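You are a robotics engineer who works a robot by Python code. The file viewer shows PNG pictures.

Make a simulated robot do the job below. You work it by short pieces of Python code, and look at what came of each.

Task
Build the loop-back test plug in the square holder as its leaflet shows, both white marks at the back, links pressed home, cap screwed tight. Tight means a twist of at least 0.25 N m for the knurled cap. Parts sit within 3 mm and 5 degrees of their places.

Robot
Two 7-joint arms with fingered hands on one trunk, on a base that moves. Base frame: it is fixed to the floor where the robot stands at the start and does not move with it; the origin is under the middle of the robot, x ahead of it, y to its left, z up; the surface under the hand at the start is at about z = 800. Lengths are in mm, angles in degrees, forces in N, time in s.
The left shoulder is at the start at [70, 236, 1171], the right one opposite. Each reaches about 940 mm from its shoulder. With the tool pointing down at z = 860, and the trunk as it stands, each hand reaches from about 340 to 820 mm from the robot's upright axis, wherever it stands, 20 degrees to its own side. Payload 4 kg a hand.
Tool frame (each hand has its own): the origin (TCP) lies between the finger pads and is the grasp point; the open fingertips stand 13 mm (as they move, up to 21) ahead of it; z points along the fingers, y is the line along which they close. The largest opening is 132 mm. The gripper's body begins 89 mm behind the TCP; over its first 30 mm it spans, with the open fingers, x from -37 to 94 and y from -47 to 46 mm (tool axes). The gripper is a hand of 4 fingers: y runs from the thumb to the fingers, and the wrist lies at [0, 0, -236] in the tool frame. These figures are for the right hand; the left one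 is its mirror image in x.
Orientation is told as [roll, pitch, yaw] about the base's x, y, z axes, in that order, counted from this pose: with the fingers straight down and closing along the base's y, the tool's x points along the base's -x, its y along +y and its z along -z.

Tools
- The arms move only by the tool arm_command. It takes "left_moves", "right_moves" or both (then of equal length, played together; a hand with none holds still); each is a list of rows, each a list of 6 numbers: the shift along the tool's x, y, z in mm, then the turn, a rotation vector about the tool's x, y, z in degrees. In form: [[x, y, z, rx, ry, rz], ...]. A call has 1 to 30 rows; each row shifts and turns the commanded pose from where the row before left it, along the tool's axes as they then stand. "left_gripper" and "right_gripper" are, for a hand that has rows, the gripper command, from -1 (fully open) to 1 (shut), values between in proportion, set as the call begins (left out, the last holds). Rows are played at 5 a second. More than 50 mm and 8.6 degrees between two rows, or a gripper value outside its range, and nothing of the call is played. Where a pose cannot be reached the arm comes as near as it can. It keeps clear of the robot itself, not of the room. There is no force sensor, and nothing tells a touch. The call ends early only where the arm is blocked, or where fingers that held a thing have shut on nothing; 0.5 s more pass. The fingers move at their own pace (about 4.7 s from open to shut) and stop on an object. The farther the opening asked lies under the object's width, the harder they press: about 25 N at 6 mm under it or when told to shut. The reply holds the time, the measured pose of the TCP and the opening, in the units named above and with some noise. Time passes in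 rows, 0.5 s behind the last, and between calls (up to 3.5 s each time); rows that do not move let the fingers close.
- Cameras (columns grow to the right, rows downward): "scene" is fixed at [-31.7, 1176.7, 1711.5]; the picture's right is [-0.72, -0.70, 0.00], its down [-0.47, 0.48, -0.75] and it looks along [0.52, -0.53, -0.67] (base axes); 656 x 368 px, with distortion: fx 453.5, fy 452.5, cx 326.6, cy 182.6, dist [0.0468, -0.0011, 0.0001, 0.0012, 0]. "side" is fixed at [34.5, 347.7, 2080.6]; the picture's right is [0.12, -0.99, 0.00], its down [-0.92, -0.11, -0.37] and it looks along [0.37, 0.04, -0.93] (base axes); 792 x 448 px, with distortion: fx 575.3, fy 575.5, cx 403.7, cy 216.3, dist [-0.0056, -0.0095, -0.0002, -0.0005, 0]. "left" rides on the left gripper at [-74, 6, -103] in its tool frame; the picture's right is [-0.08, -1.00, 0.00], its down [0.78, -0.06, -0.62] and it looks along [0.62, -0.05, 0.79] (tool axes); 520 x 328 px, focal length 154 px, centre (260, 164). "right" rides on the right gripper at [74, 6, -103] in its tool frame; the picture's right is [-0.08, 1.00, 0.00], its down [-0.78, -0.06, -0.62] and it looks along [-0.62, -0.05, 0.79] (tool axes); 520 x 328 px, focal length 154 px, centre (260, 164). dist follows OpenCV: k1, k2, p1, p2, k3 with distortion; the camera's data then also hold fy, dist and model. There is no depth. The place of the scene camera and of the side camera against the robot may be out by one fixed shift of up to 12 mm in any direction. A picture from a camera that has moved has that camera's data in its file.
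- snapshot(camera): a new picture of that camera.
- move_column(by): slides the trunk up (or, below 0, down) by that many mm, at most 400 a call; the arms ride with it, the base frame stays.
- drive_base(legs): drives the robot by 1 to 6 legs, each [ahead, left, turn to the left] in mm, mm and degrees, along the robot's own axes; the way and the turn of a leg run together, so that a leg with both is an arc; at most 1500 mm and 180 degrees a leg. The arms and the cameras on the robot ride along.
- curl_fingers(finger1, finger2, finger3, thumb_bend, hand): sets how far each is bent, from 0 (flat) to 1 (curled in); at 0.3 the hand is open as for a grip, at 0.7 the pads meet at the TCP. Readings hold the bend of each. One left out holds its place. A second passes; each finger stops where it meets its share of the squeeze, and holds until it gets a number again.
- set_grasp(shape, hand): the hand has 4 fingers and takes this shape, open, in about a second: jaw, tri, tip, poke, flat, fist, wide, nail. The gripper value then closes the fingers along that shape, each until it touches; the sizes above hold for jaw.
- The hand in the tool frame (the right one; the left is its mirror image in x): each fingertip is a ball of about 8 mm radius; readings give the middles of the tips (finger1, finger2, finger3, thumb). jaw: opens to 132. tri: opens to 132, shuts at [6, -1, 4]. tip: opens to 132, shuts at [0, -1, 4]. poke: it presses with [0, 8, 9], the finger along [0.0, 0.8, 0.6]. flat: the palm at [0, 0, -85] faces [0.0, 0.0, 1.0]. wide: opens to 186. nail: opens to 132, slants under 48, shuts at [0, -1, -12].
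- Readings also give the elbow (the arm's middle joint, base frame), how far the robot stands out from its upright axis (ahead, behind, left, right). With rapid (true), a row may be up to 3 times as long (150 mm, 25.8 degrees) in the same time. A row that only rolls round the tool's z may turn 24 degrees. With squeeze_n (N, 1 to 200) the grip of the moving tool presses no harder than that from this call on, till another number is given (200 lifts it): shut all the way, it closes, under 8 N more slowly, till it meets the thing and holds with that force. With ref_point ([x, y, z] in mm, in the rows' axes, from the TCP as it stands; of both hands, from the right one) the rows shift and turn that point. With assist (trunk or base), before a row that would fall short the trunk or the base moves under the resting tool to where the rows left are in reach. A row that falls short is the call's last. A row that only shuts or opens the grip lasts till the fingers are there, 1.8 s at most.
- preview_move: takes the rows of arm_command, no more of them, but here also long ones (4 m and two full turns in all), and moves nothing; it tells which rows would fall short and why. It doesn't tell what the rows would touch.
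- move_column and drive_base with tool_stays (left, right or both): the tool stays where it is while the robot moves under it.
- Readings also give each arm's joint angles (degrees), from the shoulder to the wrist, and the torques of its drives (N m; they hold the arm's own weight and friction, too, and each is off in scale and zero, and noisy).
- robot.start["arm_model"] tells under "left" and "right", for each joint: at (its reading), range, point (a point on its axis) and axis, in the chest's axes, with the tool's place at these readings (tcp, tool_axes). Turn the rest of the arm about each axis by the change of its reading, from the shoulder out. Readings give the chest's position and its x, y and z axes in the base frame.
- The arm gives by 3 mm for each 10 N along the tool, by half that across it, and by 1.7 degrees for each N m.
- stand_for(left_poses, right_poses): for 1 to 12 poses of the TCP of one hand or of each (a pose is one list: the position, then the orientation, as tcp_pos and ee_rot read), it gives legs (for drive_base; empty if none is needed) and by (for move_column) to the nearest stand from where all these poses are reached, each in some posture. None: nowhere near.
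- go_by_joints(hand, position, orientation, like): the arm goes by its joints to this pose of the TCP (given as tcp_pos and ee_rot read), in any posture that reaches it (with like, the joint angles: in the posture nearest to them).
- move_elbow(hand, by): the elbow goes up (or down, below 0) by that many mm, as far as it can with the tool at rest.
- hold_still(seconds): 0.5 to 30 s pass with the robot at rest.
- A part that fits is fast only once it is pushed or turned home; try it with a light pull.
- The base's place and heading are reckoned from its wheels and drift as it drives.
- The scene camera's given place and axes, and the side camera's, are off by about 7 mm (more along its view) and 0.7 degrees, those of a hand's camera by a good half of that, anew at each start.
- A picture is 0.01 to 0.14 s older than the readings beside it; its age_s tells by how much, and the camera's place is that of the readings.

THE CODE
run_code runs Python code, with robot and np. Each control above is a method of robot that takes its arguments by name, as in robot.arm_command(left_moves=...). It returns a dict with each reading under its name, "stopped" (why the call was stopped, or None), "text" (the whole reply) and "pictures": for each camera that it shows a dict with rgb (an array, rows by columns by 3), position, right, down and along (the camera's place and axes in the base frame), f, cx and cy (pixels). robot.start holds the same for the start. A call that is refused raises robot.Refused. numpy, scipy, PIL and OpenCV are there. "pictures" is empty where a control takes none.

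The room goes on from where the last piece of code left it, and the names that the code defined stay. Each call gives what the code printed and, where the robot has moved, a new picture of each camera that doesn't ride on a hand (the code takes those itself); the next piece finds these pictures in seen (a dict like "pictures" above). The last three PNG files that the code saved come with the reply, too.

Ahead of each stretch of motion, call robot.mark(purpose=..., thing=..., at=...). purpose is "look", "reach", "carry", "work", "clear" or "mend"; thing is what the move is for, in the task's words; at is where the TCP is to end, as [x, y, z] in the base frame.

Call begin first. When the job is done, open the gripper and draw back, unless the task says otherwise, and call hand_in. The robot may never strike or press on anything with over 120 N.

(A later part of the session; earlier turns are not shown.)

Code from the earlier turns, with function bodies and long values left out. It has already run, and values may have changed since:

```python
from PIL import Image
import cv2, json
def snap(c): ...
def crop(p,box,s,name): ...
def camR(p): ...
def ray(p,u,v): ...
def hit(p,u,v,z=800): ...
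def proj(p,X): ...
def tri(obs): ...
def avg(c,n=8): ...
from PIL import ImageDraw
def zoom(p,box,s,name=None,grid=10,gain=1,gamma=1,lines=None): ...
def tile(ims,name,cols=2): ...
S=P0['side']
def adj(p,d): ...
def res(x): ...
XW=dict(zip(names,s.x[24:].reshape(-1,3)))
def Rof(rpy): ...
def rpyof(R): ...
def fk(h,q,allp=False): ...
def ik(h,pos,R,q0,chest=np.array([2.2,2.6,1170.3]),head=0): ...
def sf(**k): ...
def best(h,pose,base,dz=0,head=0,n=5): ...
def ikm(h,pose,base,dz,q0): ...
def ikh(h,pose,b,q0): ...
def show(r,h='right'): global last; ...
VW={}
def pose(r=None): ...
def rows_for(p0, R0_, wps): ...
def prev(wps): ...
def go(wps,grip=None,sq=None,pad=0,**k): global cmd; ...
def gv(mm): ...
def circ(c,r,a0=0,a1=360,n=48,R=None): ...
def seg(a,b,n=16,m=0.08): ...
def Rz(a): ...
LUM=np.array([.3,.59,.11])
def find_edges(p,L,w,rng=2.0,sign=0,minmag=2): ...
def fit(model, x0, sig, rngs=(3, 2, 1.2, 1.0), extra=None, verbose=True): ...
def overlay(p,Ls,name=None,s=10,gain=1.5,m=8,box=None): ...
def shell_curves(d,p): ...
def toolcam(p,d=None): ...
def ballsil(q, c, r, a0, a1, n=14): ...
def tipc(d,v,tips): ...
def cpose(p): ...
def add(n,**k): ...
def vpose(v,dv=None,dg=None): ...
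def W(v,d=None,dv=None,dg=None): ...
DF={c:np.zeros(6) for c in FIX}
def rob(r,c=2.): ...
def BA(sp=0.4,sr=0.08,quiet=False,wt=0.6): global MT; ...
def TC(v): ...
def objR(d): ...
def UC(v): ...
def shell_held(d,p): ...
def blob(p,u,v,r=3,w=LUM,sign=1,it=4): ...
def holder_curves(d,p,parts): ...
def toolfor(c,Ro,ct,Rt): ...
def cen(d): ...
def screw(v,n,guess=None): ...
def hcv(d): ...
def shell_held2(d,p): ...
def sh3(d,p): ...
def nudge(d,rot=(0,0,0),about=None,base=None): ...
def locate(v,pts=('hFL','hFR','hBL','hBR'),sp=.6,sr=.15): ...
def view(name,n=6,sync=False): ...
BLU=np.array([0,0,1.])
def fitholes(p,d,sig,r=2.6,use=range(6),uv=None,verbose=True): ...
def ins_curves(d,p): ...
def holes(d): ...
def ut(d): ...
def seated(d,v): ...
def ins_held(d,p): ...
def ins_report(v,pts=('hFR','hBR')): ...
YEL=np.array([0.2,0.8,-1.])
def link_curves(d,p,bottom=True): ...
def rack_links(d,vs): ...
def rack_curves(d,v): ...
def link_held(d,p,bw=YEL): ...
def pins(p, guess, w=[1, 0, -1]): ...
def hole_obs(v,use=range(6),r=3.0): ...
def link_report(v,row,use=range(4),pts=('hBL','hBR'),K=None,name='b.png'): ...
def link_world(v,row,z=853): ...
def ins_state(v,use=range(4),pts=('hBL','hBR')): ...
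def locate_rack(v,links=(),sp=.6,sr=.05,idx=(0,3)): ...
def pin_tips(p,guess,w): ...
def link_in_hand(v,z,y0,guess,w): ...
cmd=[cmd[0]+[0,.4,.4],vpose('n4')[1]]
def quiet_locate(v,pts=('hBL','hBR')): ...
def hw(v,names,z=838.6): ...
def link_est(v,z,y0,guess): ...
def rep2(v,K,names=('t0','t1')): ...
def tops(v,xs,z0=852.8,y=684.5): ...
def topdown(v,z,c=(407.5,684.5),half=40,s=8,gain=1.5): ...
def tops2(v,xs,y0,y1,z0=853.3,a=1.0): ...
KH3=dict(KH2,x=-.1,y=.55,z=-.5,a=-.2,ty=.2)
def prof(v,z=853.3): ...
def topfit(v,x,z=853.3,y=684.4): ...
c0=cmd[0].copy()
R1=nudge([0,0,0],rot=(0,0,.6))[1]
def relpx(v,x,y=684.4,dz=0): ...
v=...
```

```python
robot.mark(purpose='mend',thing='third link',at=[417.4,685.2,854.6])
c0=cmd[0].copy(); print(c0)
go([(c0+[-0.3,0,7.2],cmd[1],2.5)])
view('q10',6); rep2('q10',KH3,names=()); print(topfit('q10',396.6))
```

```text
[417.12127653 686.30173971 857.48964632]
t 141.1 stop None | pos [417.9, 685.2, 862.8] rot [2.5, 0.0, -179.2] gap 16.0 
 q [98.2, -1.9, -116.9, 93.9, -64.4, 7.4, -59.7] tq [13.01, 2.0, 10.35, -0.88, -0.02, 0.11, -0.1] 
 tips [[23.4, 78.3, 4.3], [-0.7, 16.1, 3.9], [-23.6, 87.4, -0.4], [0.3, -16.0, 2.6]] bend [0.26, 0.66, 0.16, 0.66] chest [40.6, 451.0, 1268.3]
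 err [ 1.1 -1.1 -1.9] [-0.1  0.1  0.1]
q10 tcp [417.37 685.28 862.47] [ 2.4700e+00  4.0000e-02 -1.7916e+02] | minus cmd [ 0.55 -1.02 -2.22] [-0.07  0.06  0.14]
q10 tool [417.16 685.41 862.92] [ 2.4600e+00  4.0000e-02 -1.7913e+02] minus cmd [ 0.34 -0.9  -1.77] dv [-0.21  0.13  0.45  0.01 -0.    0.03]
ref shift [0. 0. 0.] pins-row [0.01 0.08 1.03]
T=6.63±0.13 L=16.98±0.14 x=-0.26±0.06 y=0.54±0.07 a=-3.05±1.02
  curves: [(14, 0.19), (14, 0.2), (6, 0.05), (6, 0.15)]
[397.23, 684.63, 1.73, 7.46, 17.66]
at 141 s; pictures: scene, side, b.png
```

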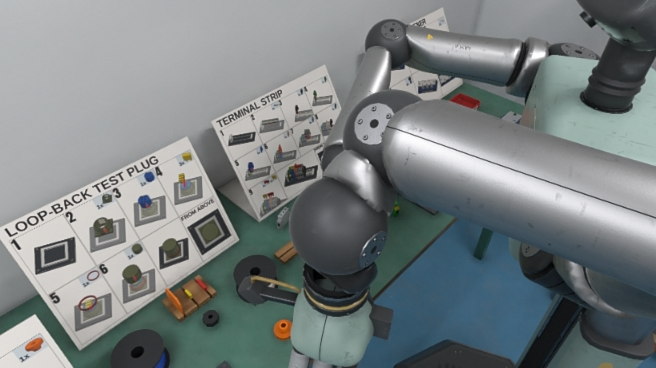

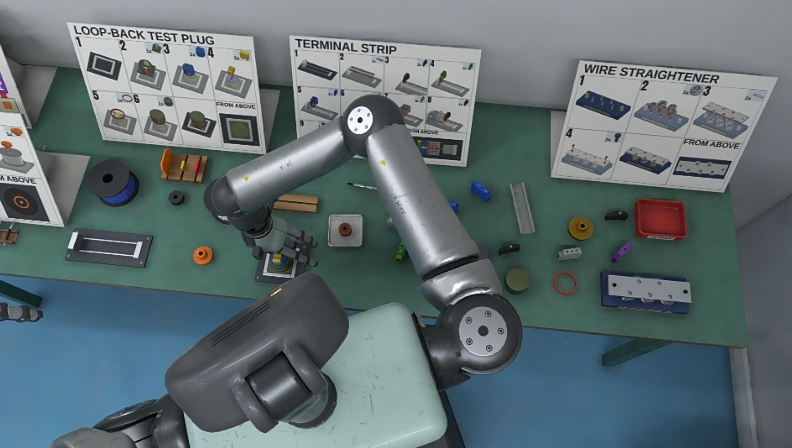

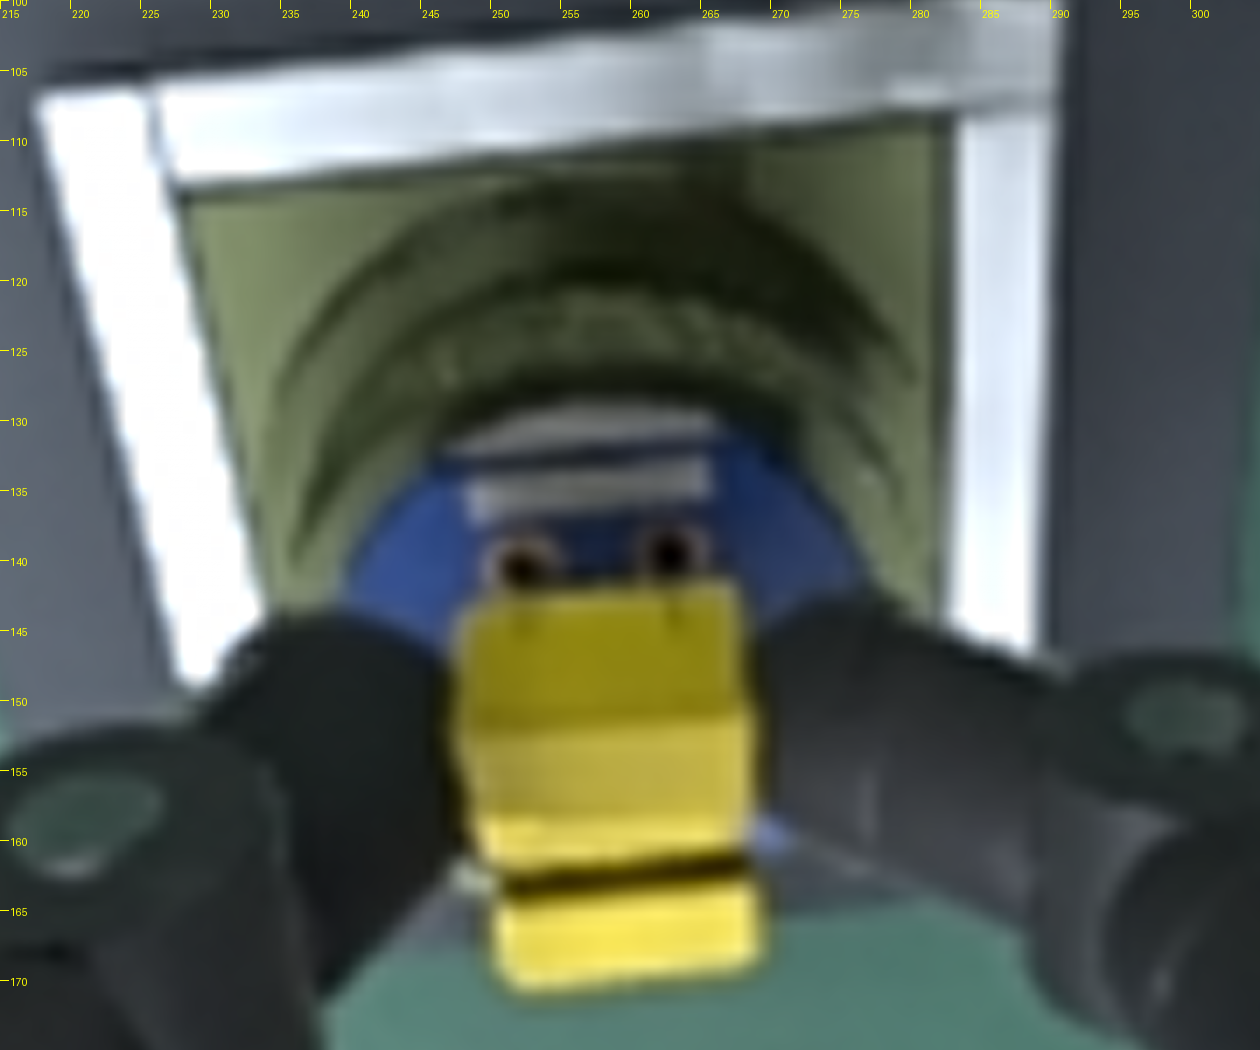

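```python
go([(*nudge([0.3,0,-9.6]),2)])
view('q11',4); quiet_locate('q11'); prof('q11')
grip3=(cmd[0].copy(),cmd[1].copy())
if vpose('q11')[0][2]<856.5:
    go([(cmd[0],cmd[1],5)],grip=gv(26))
    view('q12',6); quiet_locate('q12'); v='q12'; print(v,topfit(v,396.8),topfit(v,407.1),topfit(v,417.2))
    robot.mark(purpose='reach',thing='third link',at=[417.5,684.5,872.])
    go([(cmd[0]+[0,0,10],cmd[1],6),(cmd[0]+[0,-1,19],[0,0,180.8],6)])
    go([(cmd[0],cmd[1],5)],grip=1,sq=200)
    view('q13',6); quiet_locate('q13')
    tile([zoom(VW[v],(215,100,305,185),9,None,grid=10,gain=1.5) for v in('q12','q13')],'a.png')
```

```text
t 142.2 stop None | pos [418.4, 685.5, 855.0] rot [2.5, 0.0, -179.1] gap 16.0 
 q [97.3, -2.1, -117.5, 93.2, -63.9, 6.8, -60.1] tq [12.32, 0.5, 10.12, -1.12, -0.08, -0.15, -0.06] 
 tips [[23.4, 78.3, 4.3], [-0.7, 16.1, 3.9], [-23.6, 87.4, -0.4], [0.3, -16.0, 2.6]] bend [0.26, 0.66, 0.16, 0.66] chest [40.6, 451.0, 1268.3]
 err [ 1.3 -0.8 -0.1] [-0.1  0.1  0.2]
q11 tcp [417.67 685.3  855.4 ] [ 2.3900e+00  2.0000e-02 -1.7909e+02] | minus cmd [ 0.55 -1.    0.31] [0.01 0.08 0.21]
q11 tool [417.57 685.37 855.27] [ 2.3900e+00  2.0000e-02 -1.7908e+02] minus cmd [ 0.45 -0.93  0.18] dv [-0.1   0.07 -0.13  0.    0.    0.02]
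q11 [(np.float64(393.2), 1), (np.float64(400.7), -1), (np.float64(403.6), 1), (np.float64(410.9), -1), (np.float64(413.1), 1), (np.float64(420.2), -1)]
t 143.7 stop None | pos [418.6, 685.5, 855.1] rot [2.5, 0.1, -179.1] gap 25.2 
 q [97.3, -2.1, -117.5, 93.2, -63.9, 6.8, -60.1] tq [12.68, 1.32, 10.57, -1.04, -0.01, 0.06, -0.09] 
 tips [[22.7, 95.5, -7.2], [-0.2, 20.1, 4.9], [-23.4, 100.3, -9.3], [0.3, -21.7, 2.7]] bend [0.07, 0.63, 0.03, 0.62] chest [40.5, 451.0, 1268.3]
 err [ 1.5 -0.8  0. ] [-0.1 -0.   0.2]
q12 tcp [417.84 685.33 855.49] [ 2.390e+00  8.000e-02 -1.791e+02] | minus cmd [ 0.72 -0.98  0.4 ] [0.01 0.02 0.2 ]
q12 tool [417.87 685.43 855.19] [ 2.390e+00  8.000e-02 -1.791e+02] minus cmd [ 0.75 -0.88  0.1 ] dv [ 0.03  0.1  -0.3   0.    0.    0.  ]
q12 [396.77, 684.53, 1.96, 7.42, 17.29] [407.08, 684.53, 2.9, 7.47, 17.96] [416.9, 684.62, 1.96, 7.07, 17.09]
t 145.0 stop None | pos [418.3, 683.4, 873.3] rot [-0.2, 0.1, -179.2] gap 26.2 
 q [99.5, 0.5, -116.5, 97.5, -62.4, 5.7, -58.5] tq [12.0, 0.92, 10.74, -0.83, 0.02, 0.19, -0.17] 
 tips [[22.9, 97.7, -7.9], [-0.2, 20.1, 4.9], [-22.2, 102.6, -11.6], [0.3, -21.7, 2.7]] bend [0.05, 0.63, 0.01, 0.62] chest [40.2, 452.2, 1270.8]
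 err [ 1.2 -1.9 -0.8] [ 0.2 -0.1  0. ]
t 146.7 stop None | pos [418.7, 683.6, 873.4] rot [-0.2, 0.1, -179.2] gap 0.0 
 q [99.5, 0.5, -116.5, 97.4, -62.4, 5.8, -58.6] tq [13.18, 1.35, 10.32, -0.86, 0.0, -0.08, -0.19] 
 tips [[22.8, 100.3, -10.6], [0.0, 5.9, 5.0], [-23.0, 99.9, -10.3], [0.1, -6.2, 2.2]] bend [0.03, 0.71, 0.04, 0.7] chest [40.2, 452.4, 1270.8]
 err [ 1.6 -1.7 -0.7] [ 0.2 -0.1  0. ]
q13 tcp [418.14 683.83 873.95] [-1.5000e-01  9.0000e-02 -1.7921e+02] | minus cmd [ 1.01 -1.47 -0.14] [ 0.15 -0.09 -0.01]
q13 tool [417.64 684.39 873.81] [-1.5000e-01  9.0000e-02 -1.7921e+02] minus cmd [ 0.52 -0.91 -0.28] dv [-0.49  0.55 -0.14  0.    0.   -0.  ]
at 147 s; pictures: scene, side, a.png
```

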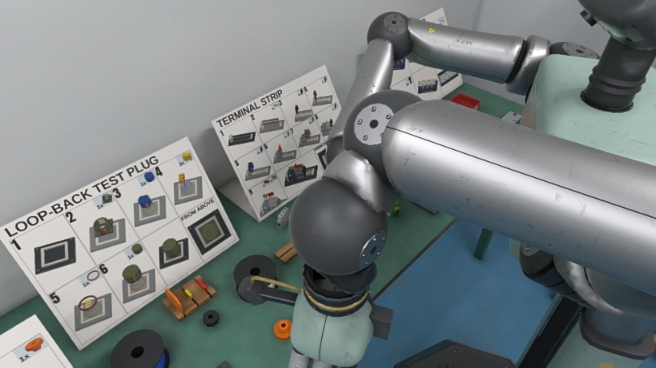

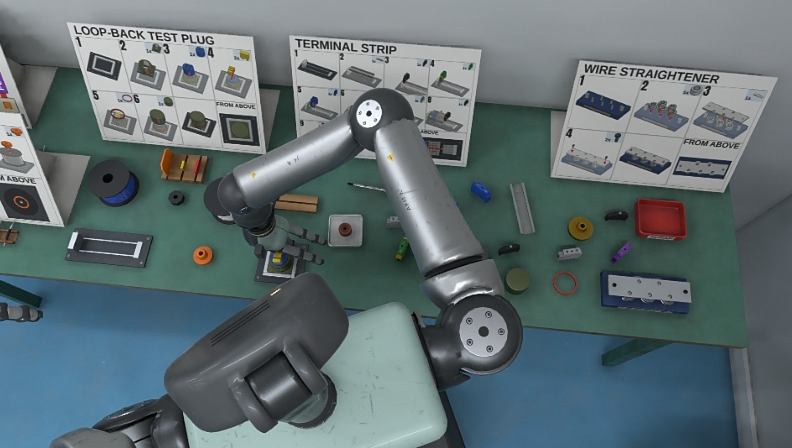

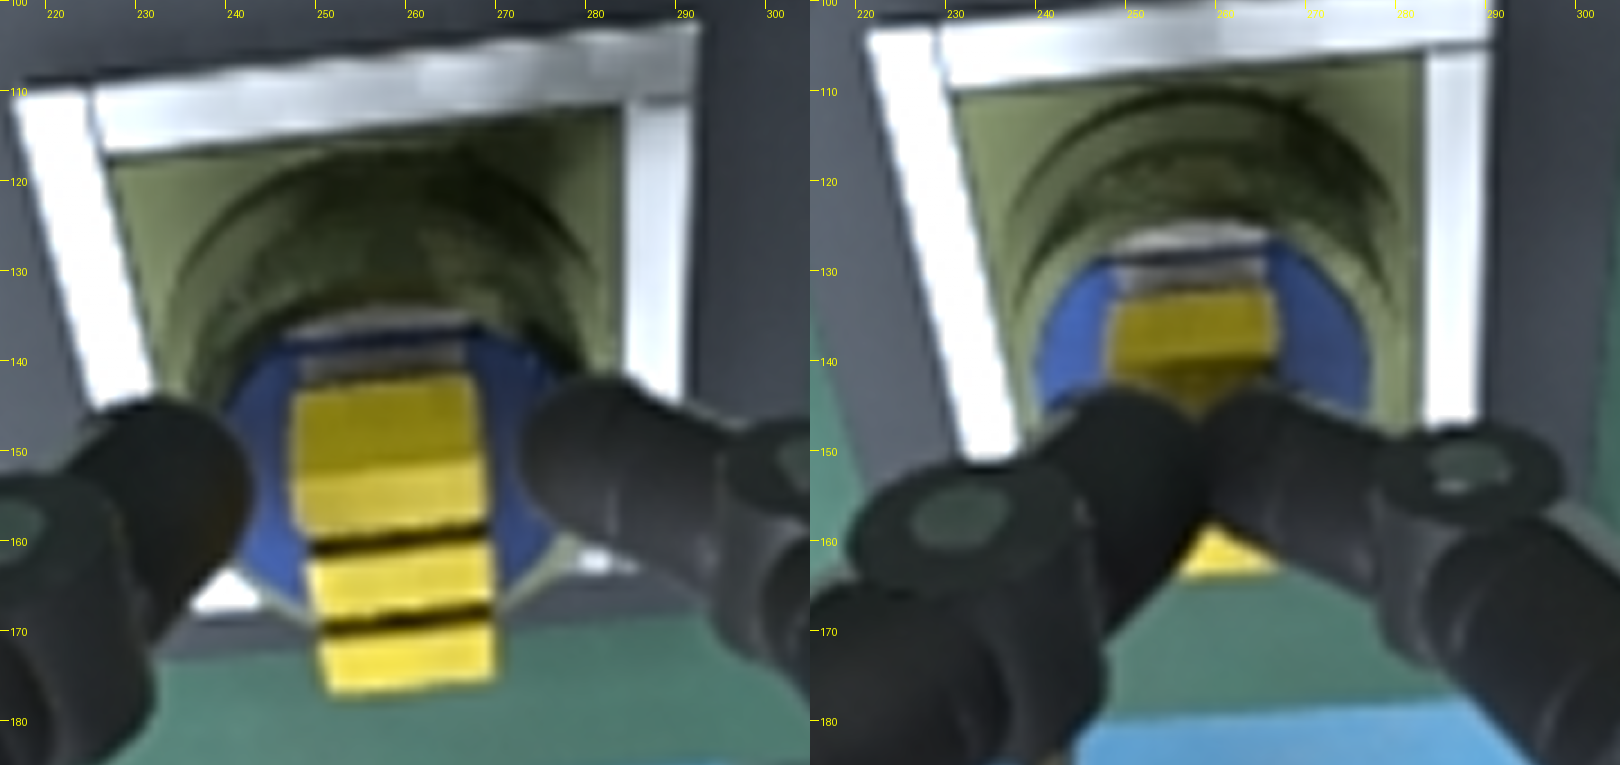

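```python
robot.mark(purpose='work',thing='third link',at=[417.6,684.5,866.])
c_press=cmd[0].copy(); print(c_press)
go([(c_press+[0,0,-6],cmd[1],3),(c_press+[0.4,-0.8,-14],cmd[1],2)])
view('q14',6); quiet_locate('q14')
tile([zoom(VW[v],(215,100,305,185),9,None,grid=10,gain=1.5) for v in('q13','q14')],'a.png')
```

```text
[417.12127653 685.30173971 874.08964632]
t 148.6 stop None | pos [417.1, 685.8, 866.4] rot [-0.5, 0.2, -179.2] gap 0.0 
 q [98.6, 0.3, -117.0, 96.7, -61.8, 5.1, -59.1] tq [8.3, 0.59, 3.92, -0.66, -0.19, 0.12, -0.1] 
 tips [[22.8, 86.4, -0.7], [-0.2, 6.4, 3.9], [-22.8, 78.0, 2.9], [0.0, -4.7, 2.9]] bend [0.18, 0.71, 0.26, 0.72] chest [38.3, 450.9, 1270.5]
 err [-0.4  1.3  6.3] [ 0.5  -0.19  0.  ]
q14 tcp [417.28 685.31 866.61] [  -0.53    0.2  -179.21] | minus cmd [-0.24  0.81  6.52] [ 0.54 -0.19 -0.01]
q14 tool [417.45 685.67 866.81] [  -0.54    0.2  -179.2 ] minus cmd [-0.07  1.17  6.72] dv [ 0.17  0.36  0.2   0.01 -0.    0.01]
at 149 s; pictures: scene, side, a.png
```

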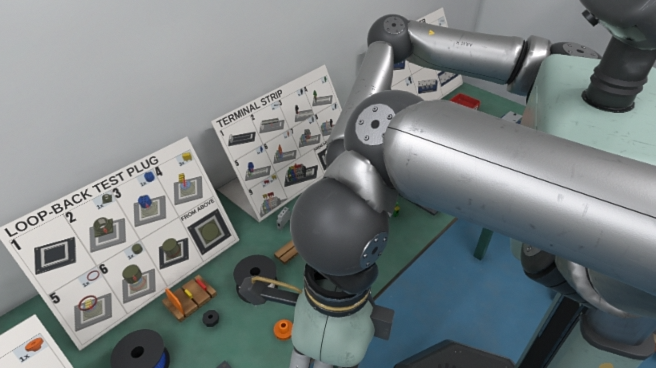

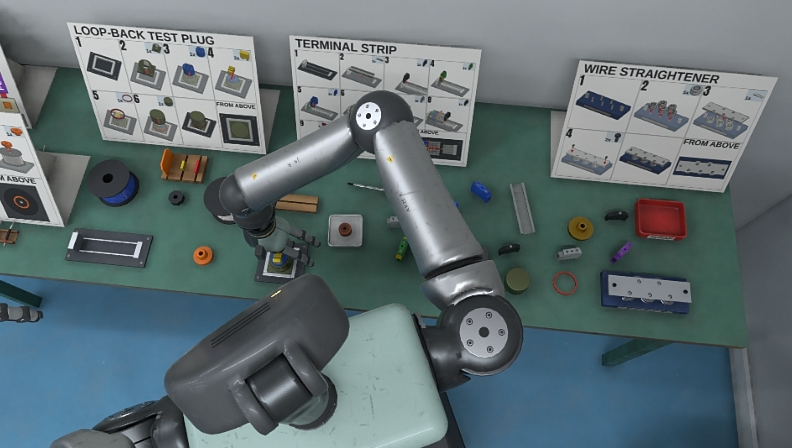

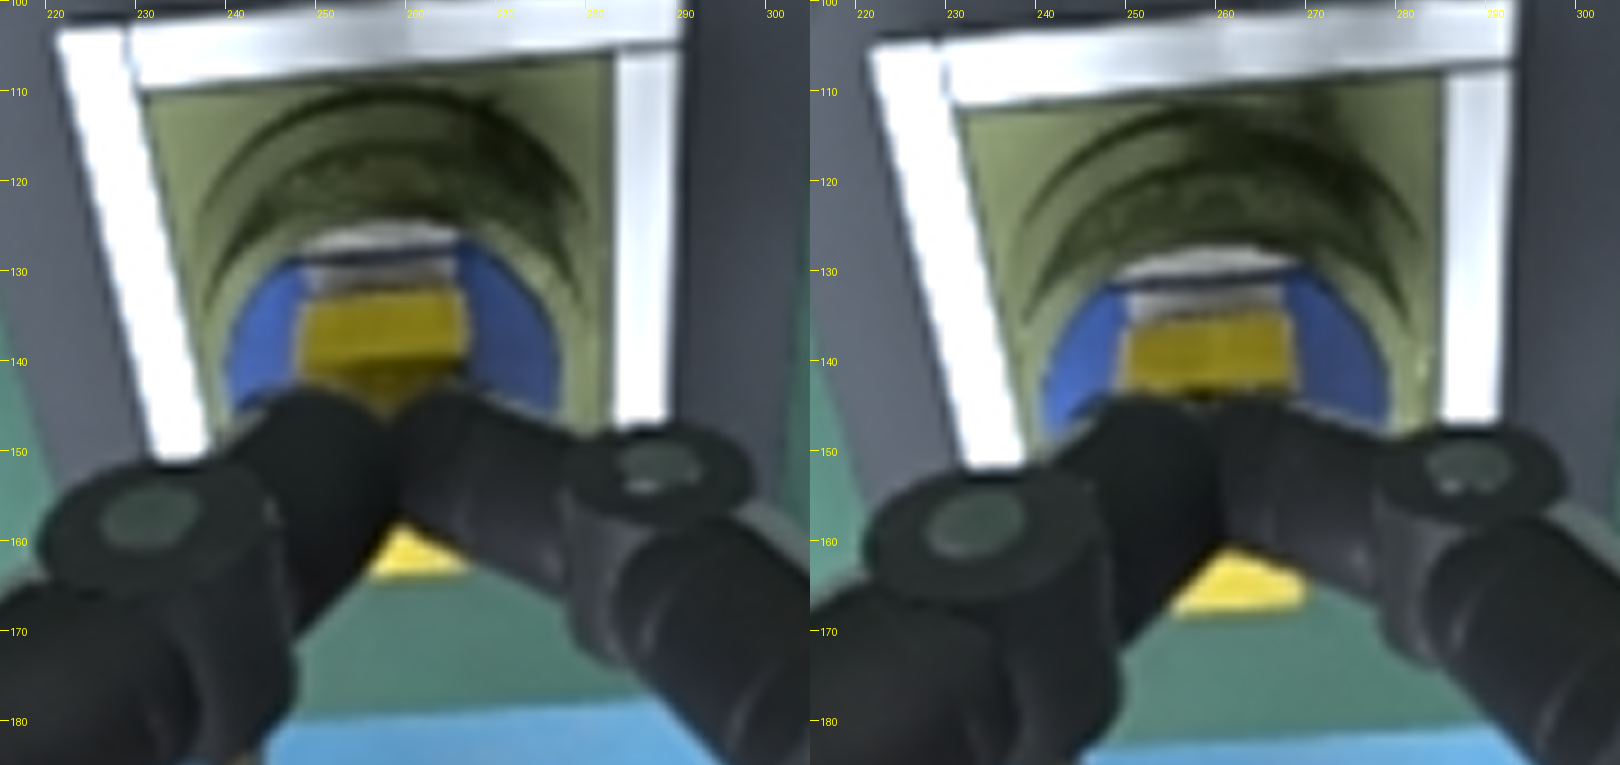

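```python
go([(c_press+[0.7,-1.8,-19.2],cmd[1],1.8)])
view('q15',4); quiet_locate('q15')
robot.mark(purpose='clear',thing='third link',at=[417.6,684.5,873.])
go([(c_press+[0,0,-6.5],cmd[1],3.3),(c_press+[0,0,-1],cmd[1],3)])
view('q16',4); quiet_locate('q16')
def edges(v):
    p=W(v); o=[]
    for x,z,w,y0,y1 in((421.3,838.6,YEL,679,690),(393,853.3,LUM,681.5,687.5)):
        o.append(round(float(fit(lambda d:[(p,seg([d['x']+.02*(684.5-y0),y0,z],[d['x']+.02*(684.5-y1),y1,z],20,0),w,0)],dict(x=x),dict(x=2),rngs=(1.5,1,.8),verbose=False)['x']),2))
    return o,round(o[0]-o[1],2)
for v in('q12','q13','q14','q15','q16'): print(v,edges(v))
tile([zoom(VW[v],(225,110,295,175),8,None,grid=10,gain=1.5) for v in('q13','q15','q16')],'a.png',cols=3)
```

```text
t 149.6 stop None | pos [417.2, 685.7, 866.1] rot [-0.7, 0.2, -179.2] gap 0.0 
 q [98.5, 0.5, -117.0, 96.7, -61.6, 4.8, -59.2] tq [5.87, 0.85, -0.85, 0.46, -0.37, 0.14, -0.01] 
 tips [[23.6, 81.9, 3.5], [-0.2, 6.4, 3.9], [-23.1, 76.5, 3.6], [0.0, -4.7, 2.9]] bend [0.23, 0.71, 0.27, 0.72] chest [38.1, 450.2, 1271.1]
 err [-0.6  2.2 11.2] [ 0.7  -0.19  0.  ]
q15 tcp [417.59 685.94 866.58] [  -0.73    0.23 -179.22] | minus cmd [-0.23  2.44 11.69] [ 0.73 -0.22 -0.02]
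q15 tool [417.43 685.67 866.68] [  -0.73    0.23 -179.21] minus cmd [-0.39  2.17 11.79] dv [-0.15 -0.27  0.1   0.    0.    0.01]
t 151.1 stop None | pos [417.8, 684.7, 872.4] rot [-0.1, 0.1, -179.2] gap 0.0 
 q [99.3, 0.5, -116.4, 97.3, -62.6, 5.7, -58.7] tq [11.93, 1.86, 10.5, -1.21, 0.06, 0.01, -0.11] 
 tips [[22.9, 76.7, 3.8], [-0.2, 6.4, 3.9], [-23.1, 76.5, 3.6], [0.0, -4.7, 2.9]] bend [0.27, 0.71, 0.27, 0.71] chest [40.1, 452.3, 1270.7]
 err [ 0.7 -0.6 -0.7] [ 0.1 -0.1  0. ]
q16 tcp [417.38 684.63 872.81] [-1.1000e-01  9.0000e-02 -1.7916e+02] | minus cmd [ 0.25 -0.67 -0.28] [ 0.11 -0.09  0.04]
q16 tool [417.34 684.59 872.75] [-1.0000e-01  9.0000e-02 -1.7917e+02] minus cmd [ 0.22 -0.71 -0.34] dv [-0.04 -0.04 -0.06 -0.    0.   -0.01]
q12 ([420.7, 392.9], 27.8)
q13 ([420.66, 393.06], 27.6)
q14 ([421.09, 393.44], 27.65)
q15 ([421.06, 393.42], 27.64)
q16 ([420.96, 392.98], 27.98)
at 151 s; pictures: scene, side, a.png
```

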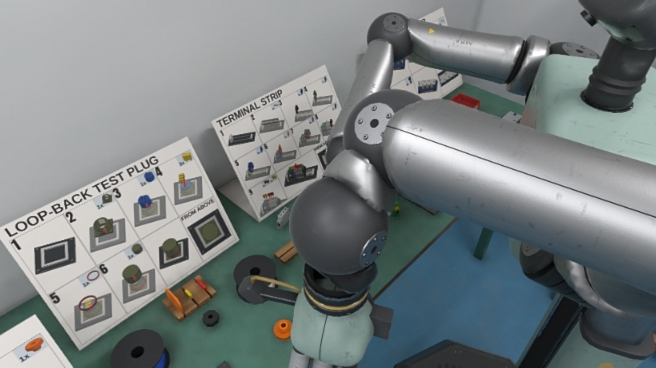

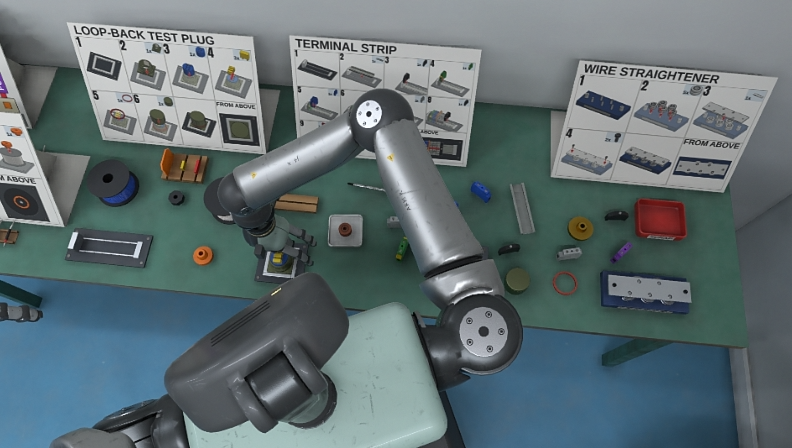

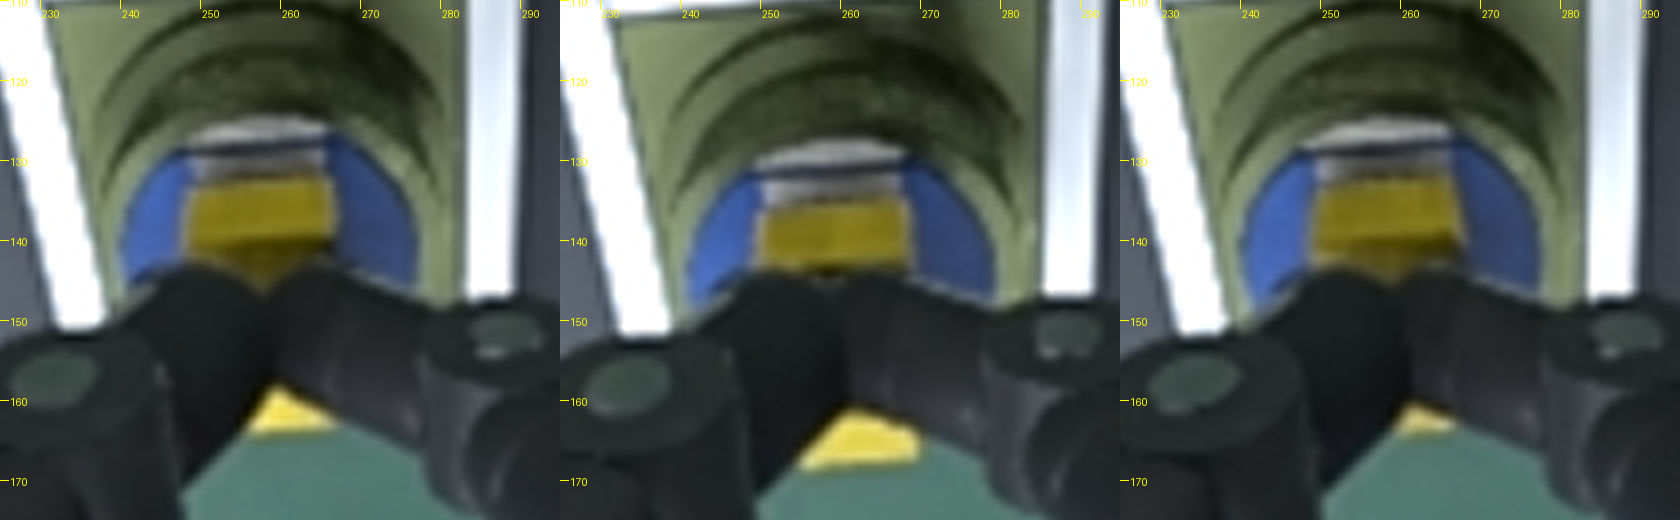

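```python
robot.mark(purpose='reach',thing='third link',at=[417.8,685.3,855.2])
go([(cmd[0],cmd[1],5)],grip=gv(27),sq=8)
view('q17',6); quiet_locate('q17'); v='q17'; print(v,topfit(v,396.8),topfit(v,407.1),topfit(v,417.2)); prof(v)
zoom(VW[v],(215,100,305,185),11,'a.png',grid=10,gain=1.5)
```

```text
t 152.3 stop None | pos [417.8, 684.8, 872.1] rot [-0.2, 0.1, -179.2] gap 29.6 
 q [99.2, 0.4, -116.4, 97.3, -62.6, 5.7, -58.7] tq [12.06, 1.0, 10.03, -0.79, 0.08, -0.04, -0.05] 
 tips [[23.6, 102.4, -11.2], [-0.2, 23.1, 5.5], [-23.1, 101.2, -12.6], [-0.3, -25.1, 3.3]] bend [0.01, 0.61, 0.02, 0.61] chest [40.3, 452.3, 1270.7]
 err [ 0.7 -0.5 -1. ] [ 0.2 -0.1  0. ]
q17 tcp [417.45 684.74 872.47] [-1.6000e-01  8.0000e-02 -1.7916e+02] | minus cmd [ 0.33 -0.56 -0.62] [ 0.16 -0.07  0.04]
q17 tool [417.34 684.61 872.74] [-1.6000e-01  8.0000e-02 -1.7917e+02] minus cmd [ 0.22 -0.69 -0.35] dv [-0.11 -0.13  0.26 -0.   -0.   -0.01]
q17 [396.8, 684.2, 2.64, 7.63, 17.09] [407.2, 683.97, 1.18, 7.55, 17.77] [417.52, 684.48, 2.48, 7.13, 17.79]
q17 [(np.float64(393.0), 1), (np.float64(400.6), -1), (np.float64(403.4), 1), (np.float64(411.0), -1), (np.float64(414.0), 1), (np.float64(421.2), -1)]
at 152 s; pictures: scene, side, a.png
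```

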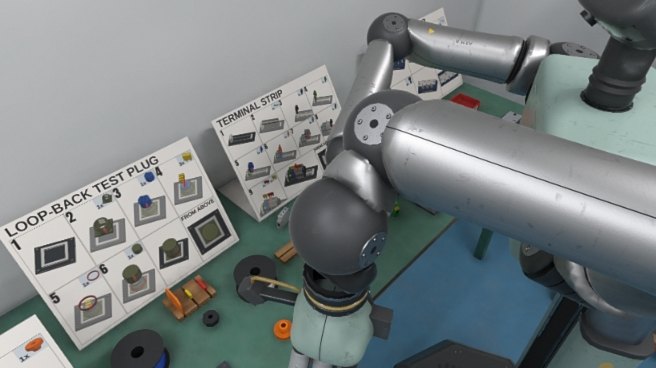

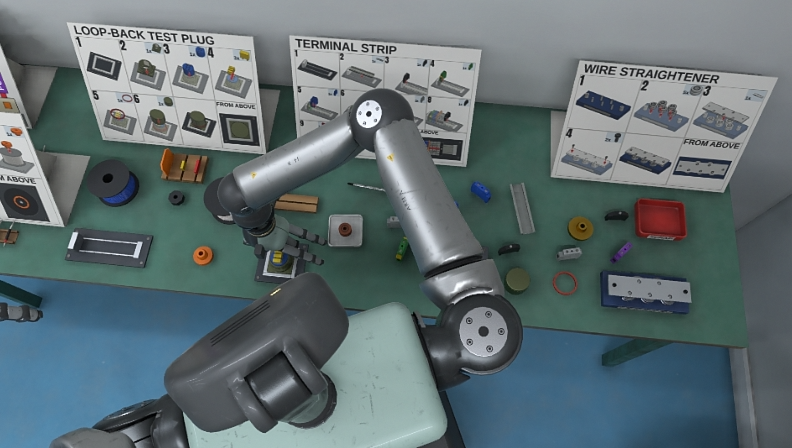

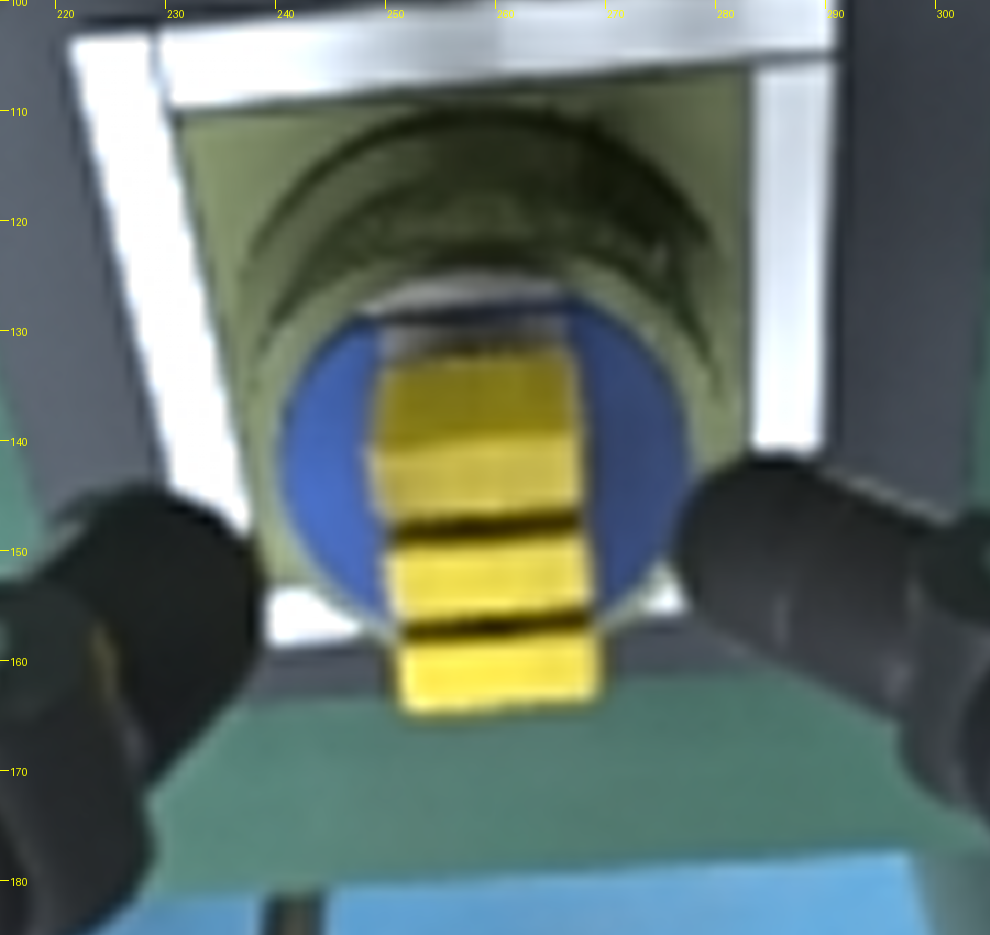

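```python
go([(grip3[0]+[0.4,-0.3,0],grip3[1],5)])
go([(cmd[0],cmd[1],5)],grip=gv(12.5),sq=8,pad=1)
view('q18',6); quiet_locate('q18'); prof('q18')
robot.mark(purpose='work',thing='third link',at=[417.8,685.2,858.5])
go([(*nudge([0,0,4.2]),1.4)])
view('q19',6); quiet_locate('q19'); prof('q19')
tile([zoom(VW[v],(215,100,305,185),9,None,grid=10,gain=1.5) for v in('q18','q19')],'a.png')
```

```text
t 153.5 stop None | pos [418.4, 684.1, 853.6] rot [2.2, -0.1, -179.1] gap 27.2 
 q [97.4, -2.1, -118.0, 93.3, -63.2, 7.0, -60.0] tq [12.5, 1.29, 10.18, -0.65, 0.03, 0.0, -0.02] 
 tips [[23.6, 102.4, -11.2], [-0.3, 21.7, 6.1], [-23.1, 101.2, -12.6], [-0.5, -23.3, 3.6]] bend [0.01, 0.62, 0.01, 0.61] chest [40.2, 452.6, 1270.7]
 err [ 0.9 -1.9 -1.5] [0.2 0.2 0.2]
t 155.0 stop None | pos [418.4, 683.9, 853.6] rot [2.2, -0.1, -179.2] gap 16.8 
 q [97.4, -2.1, -118.0, 93.3, -63.2, 6.9, -60.0] tq [12.27, 0.75, 10.55, -1.44, 0.05, -0.11, -0.1] 
 tips [[22.8, 87.3, -0.6], [0.2, 13.3, 3.8], [-23.6, 89.6, -1.7], [-0.2, -18.2, 2.7]] bend [0.17, 0.67, 0.16, 0.64] chest [40.3, 452.3, 1270.7]
 err [ 0.9 -2.1 -1.5] [0.2 0.2 0.1]
q18 tcp [418.01 684.03 854.32] [ 2.1900e+00 -1.2000e-01 -1.7918e+02] | minus cmd [ 0.48 -1.97 -0.77] [0.2  0.23 0.12]
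q18 tool [417.53 685.01 854.88] [ 2.1900e+00 -1.3000e-01 -1.7917e+02] minus cmd [ 0.01 -0.99 -0.21] dv [-0.48  0.98  0.56  0.01  0.    0.01]
q18 [(np.float64(392.5), 1), (np.float64(400.0), -1), (np.float64(402.8), 1), (np.float64(410.2), -1), (np.float64(413.3), 1), (np.float64(420.3), -1)]
t 155.8 stop None | pos [417.9, 686.0, 858.5] rot [2.2, -0.1, -179.2] gap 16.8 
 q [97.7, -2.0, -117.7, 93.5, -63.4, 7.2, -59.9] tq [13.43, 1.43, 10.76, -1.24, 0.08, -0.05, -0.13] 
 tips [[22.9, 78.0, 3.8], [0.2, 13.3, 3.8], [-21.9, 77.5, 3.6], [-0.2, -18.2, 2.7]] bend [0.26, 0.67, 0.27, 0.64] chest [40.2, 452.3, 1270.7]
 err [ 0.4 -0.  -0.8] [0.2 0.2 0.1]
q19 tcp [417.54 685.23 858.72] [ 2.2000e+00 -1.6000e-01 -1.7918e+02] | minus cmd [ 0.02 -0.77 -0.57] [0.2  0.26 0.12]
q19 tool [417.41 685.57 858.27] [ 2.1900e+00 -1.6000e-01 -1.7918e+02] minus cmd [-0.11 -0.43 -1.02] dv [-0.13  0.34 -0.45  0.    0.   -0.  ]
q19 [(np.float64(389.2), 1), (np.float64(396.9), -1), (np.float64(399.8), 1), (np.float64(407.5), -1), (np.float64(410.6), 1), (np.float64(417.8), -1), (np.float64(427.3), -1)]
at 156 s; pictures: scene, side, a.png
```

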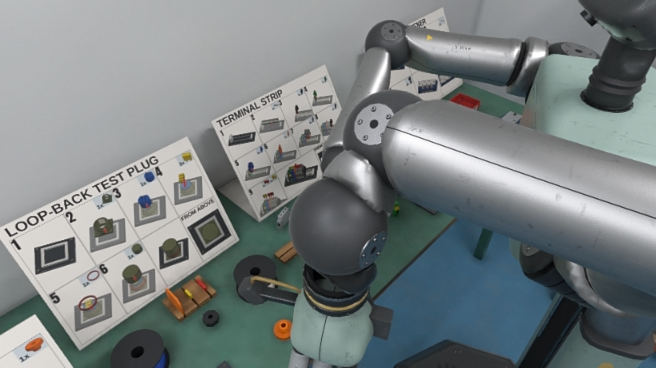

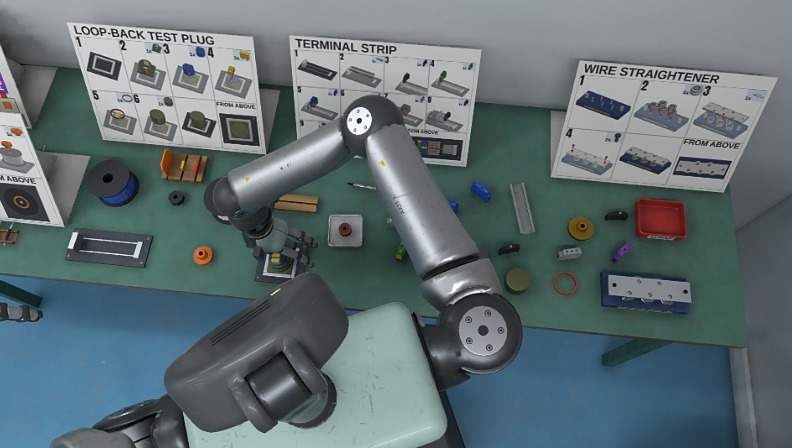

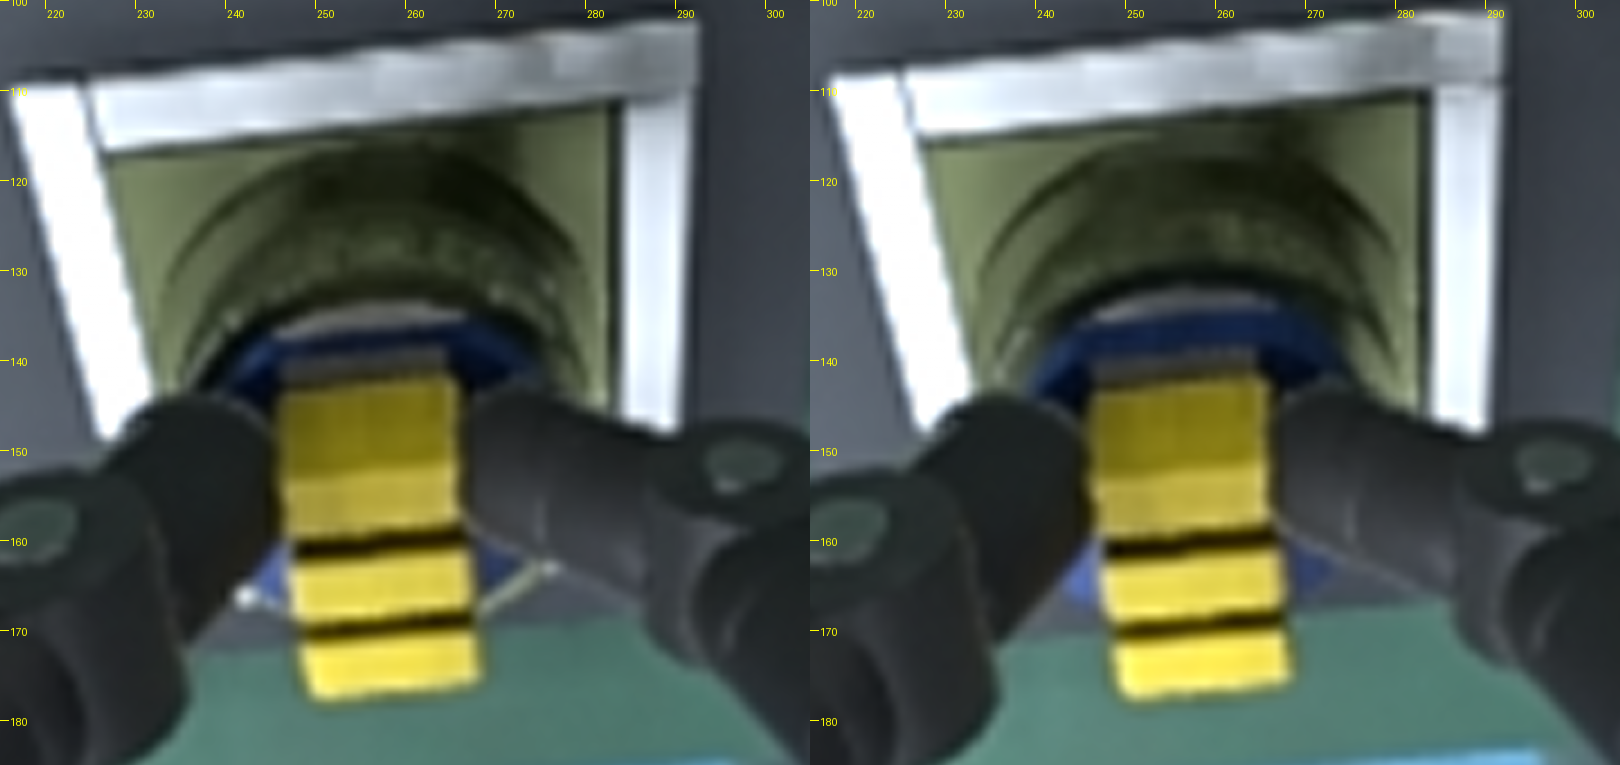

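```python
s=avg('side',8); SC=adj(S,DF['S']); SC2=dict(SC); SC2['f32']=s['f32']; SC2['rgb']=s['rgb']
def ortho(p,z,x0,x1,y0,y1,s=3,gain=1.4,grid=50):
    xs=np.arange(x1,x0,-1/s); ys=np.arange(y1,y0,-1/s); Y,X=np.meshgrid(ys,xs)
    uv=proj(p,np.stack([X.ravel(),Y.ravel(),0*X.ravel()+z],1)).astype(np.float32).reshape(len(xs),len(ys),2)
    im=Image.fromarray(np.clip(cv2.remap(p['f32'],uv[...,0],uv[...,1],cv2.INTER_CUBIC)*gain,0,255).astype(np.uint8)); d=ImageDraw.Draw(im)
    for x in range(int(np.ceil(x0/grid))*grid,int(x1),grid): d.line([(0,(x1-x)*s),(10,(x1-x)*s)],fill='yellow'); d.text((12,(x1-x)*s-5),str(x),fill='yellow')
    for y in range(int(np.ceil(y0/grid))*grid,int(y1),grid): d.line([((y1-y)*s,0),((y1-y)*s,10)],fill='yellow'); d.text(((y1-y)*s+2,10),str(y),fill='yellow')
    return im
ortho(SC2,803,290,680,-130,350).save('a.png')
print(XW['ring'],XW['cap'])
print([ (j['range']) for j in robot.start['arm_model']['right']['joints']] if 'joints' in robot.start['arm_model']['right'] else robot.start['arm_model']['right'])
```

```text
[439.65237698  30.04006097 800.22332263] [426.01810957 142.99397142 833.9039578 ]
{'at': [134.58, -5.13, -119.67, 64.34, -83.67, 53.68, 60.27], 'range': [[-66.0, 170.0], [-23.0, 147.0], [-147.0, 147.0], [2.0, 144.0], [-84.0, 84.0], [-115.0, 115.0], [-172.0, 172.0]], 'point': [[67.0, -164.4, 0.2], [67.0, -237.6, 0.0], [140.7, -228.4, 73.1], [321.9, -179.8, 230.8], [497.9, 40.4, 239.0], [552.9, 9.1, 192.7], [553.2, 9.2, 137.7]], 'axis': [[0.0, -1.0, -0.0018], [0.7037, 0.0013, -0.7105], [0.7076, 0.0882, 0.7011], [-0.643, 0.4919, 0.5871], [0.5109, -0.2956, 0.8072], [0.4962, 0.8682, 0.0039], [0.0041, 0.0021, -1.0]], 'slides': [False, False, False, False, False, False, False], 'tcp': [553.9, 9.6, -43.6], 'tool_axes': [[-1.0, 0.0003, -0.0041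], [0.0002, 1.0, 0.0021], [0.0041, 0.0021, -1.0]]}
at 156 s; pictures: a.png
```

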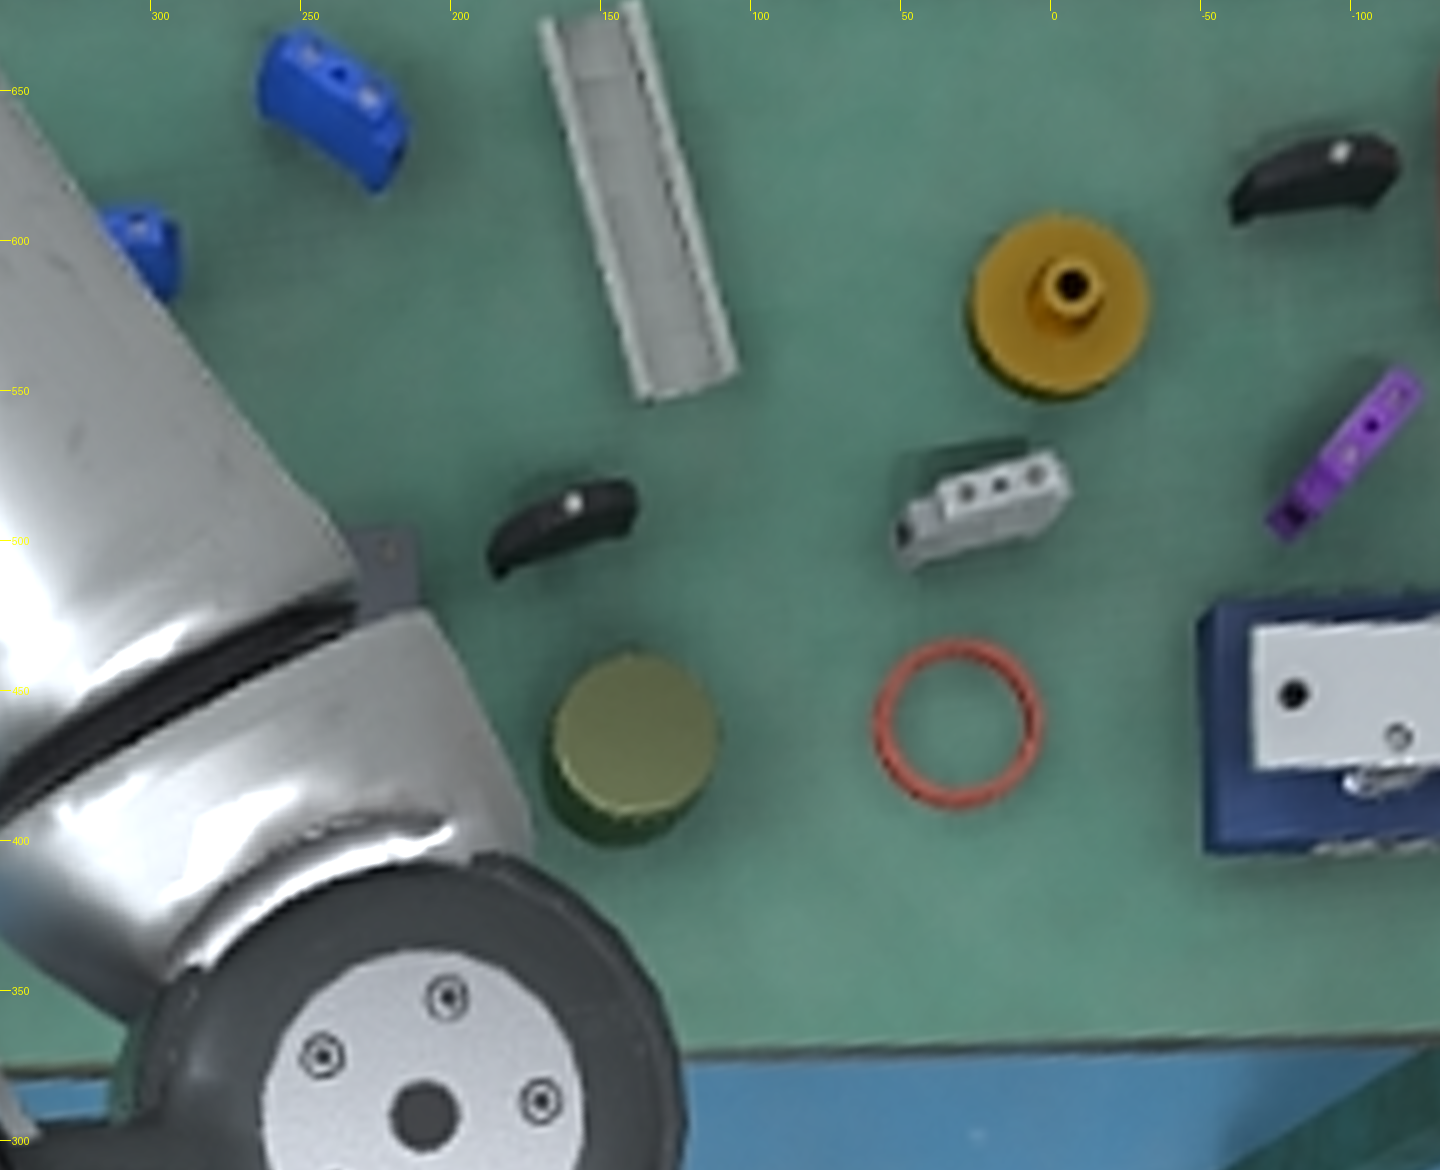

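```python
robot.mark(purpose='work',thing='third link',at=[417.6,684.6,854.6])
go([(*nudge([0.15,-0.7,-4.5]),1.5)])
robot.mark(purpose='clear',thing='third link',at=[417.6,684.6,875.])
go([(cmd[0],cmd[1],5)],grip=gv(30))
view('q20',6); quiet_locate('q20'); v='q20'; print(v,topfit(v,396.6),topfit(v,407.0),topfit(v,417.3)); prof(v)
zoom(VW[v],(215,100,305,185),11,'a.png',grid=10,gain=1.5)
c=cmd[0]
path=[(c+[0,0,45],cmd[1],25),((510,500,915),[0,0,120],45),((580,290,922),[0,0,50],45),((520,100,905),[0,0,-15],45),((438.5,30.7,870),[0,0,-40],40),((438.5,30.7,806),[0,0,-40],40)]
import json
def prevlong(wps):
    rows,_,_=rows_for(*cmd,[(w[0],w[1],1e4,170) for w in wps]); r=robot.preview_move(right_moves=rows); print(r['text']); return r
r=prevlong(path); print(r.keys())
r=prevlong(path[:3]+[((500,170,900),[0,0,0],45),((425,143.6,880),[0,0,0],45),((425,143.6,825),[0,0,0],45)])
```

```text
t 157.2 stop None | pos [417.8, 684.2, 855.0] rot [2.2, -0.1, -179.2] gap 16.8 
 q [97.4, -2.0, -118.0, 93.4, -63.2, 6.8, -60.0] tq [12.92, 1.23, 11.3, -1.57, -0.06, 0.02, 0.0] 
 tips [[22.9, 78.0, 3.8], [0.2, 13.3, 3.8], [-21.9, 77.5, 3.6], [-0.2, -18.2, 2.7]] bend [0.26, 0.67, 0.27, 0.64] chest [40.3, 452.4, 1270.7]
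 err [ 0.1 -1.1  0.2] [0.2 0.2 0.1]
t 158.7 stop None | pos [417.8, 684.3, 855.2] rot [2.2, -0.1, -179.2] gap 30.4 
 q [97.4, -2.0, -118.0, 93.4, -63.2, 6.8, -60.0] tq [12.93, 1.27, 10.23, -1.24, 0.03, -0.02, -0.08] 
 tips [[23.0, 100.1, -10.2], [0.2, 23.3, 4.5], [-22.9, 98.4, -8.3], [0.3, -24.7, 3.9]] bend [0.03, 0.61, 0.05, 0.61] chest [40.3, 452.4, 1270.7]
 err [ 0.1 -1.   0.4] [0.2 0.2 0.1]
q20 tcp [417.54 684.13 855.28] [ 2.1900e+00 -1.3000e-01 -1.7918e+02] | minus cmd [-0.13 -1.17  0.49] [0.2  0.23 0.12]
q20 tool [417.78 684.32 855.29] [ 2.1900e+00 -1.3000e-01 -1.7917e+02] minus cmd [ 0.11 -0.98  0.5 ] dv [ 0.24  0.19  0.01  0.   -0.    0.  ]
q20 [396.47, 684.87, 2.47, 7.48, 17.49] [406.83, 685.06, 3.6, 7.53, 17.69] [417.22, 685.36, 2.63, 7.03, 17.12]
q20 [(np.float64(392.8), 1), (np.float64(400.3), -1), (np.float64(403.1), 1), (np.float64(410.7), -1), (np.float64(413.8), 1), (np.float64(420.8), -1)]
every row is in reach
right fingertips at the last pose, as now bent (base frame): [[486.0, 122.0, 815.0], [455.0, 48.0, 799.0], [520.0, 90.0, 812.0], [424.0, 11.0, 800.0]]
dict_keys(['stopped', 'text', 'every row is in reach', 'right fingertips at the last pose, as now bent (base frame)', 'pictures'])
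every row is in reach
right fingertips at the last pose, as now bent (base frame): [[403.0, 243.0, 834.0], [426.0, 166.0, 819.0], [449.0, 241.0, 832.0], [426.0, 118.0, 820.0]]
at 159 s; pictures: scene, side, a.png
```

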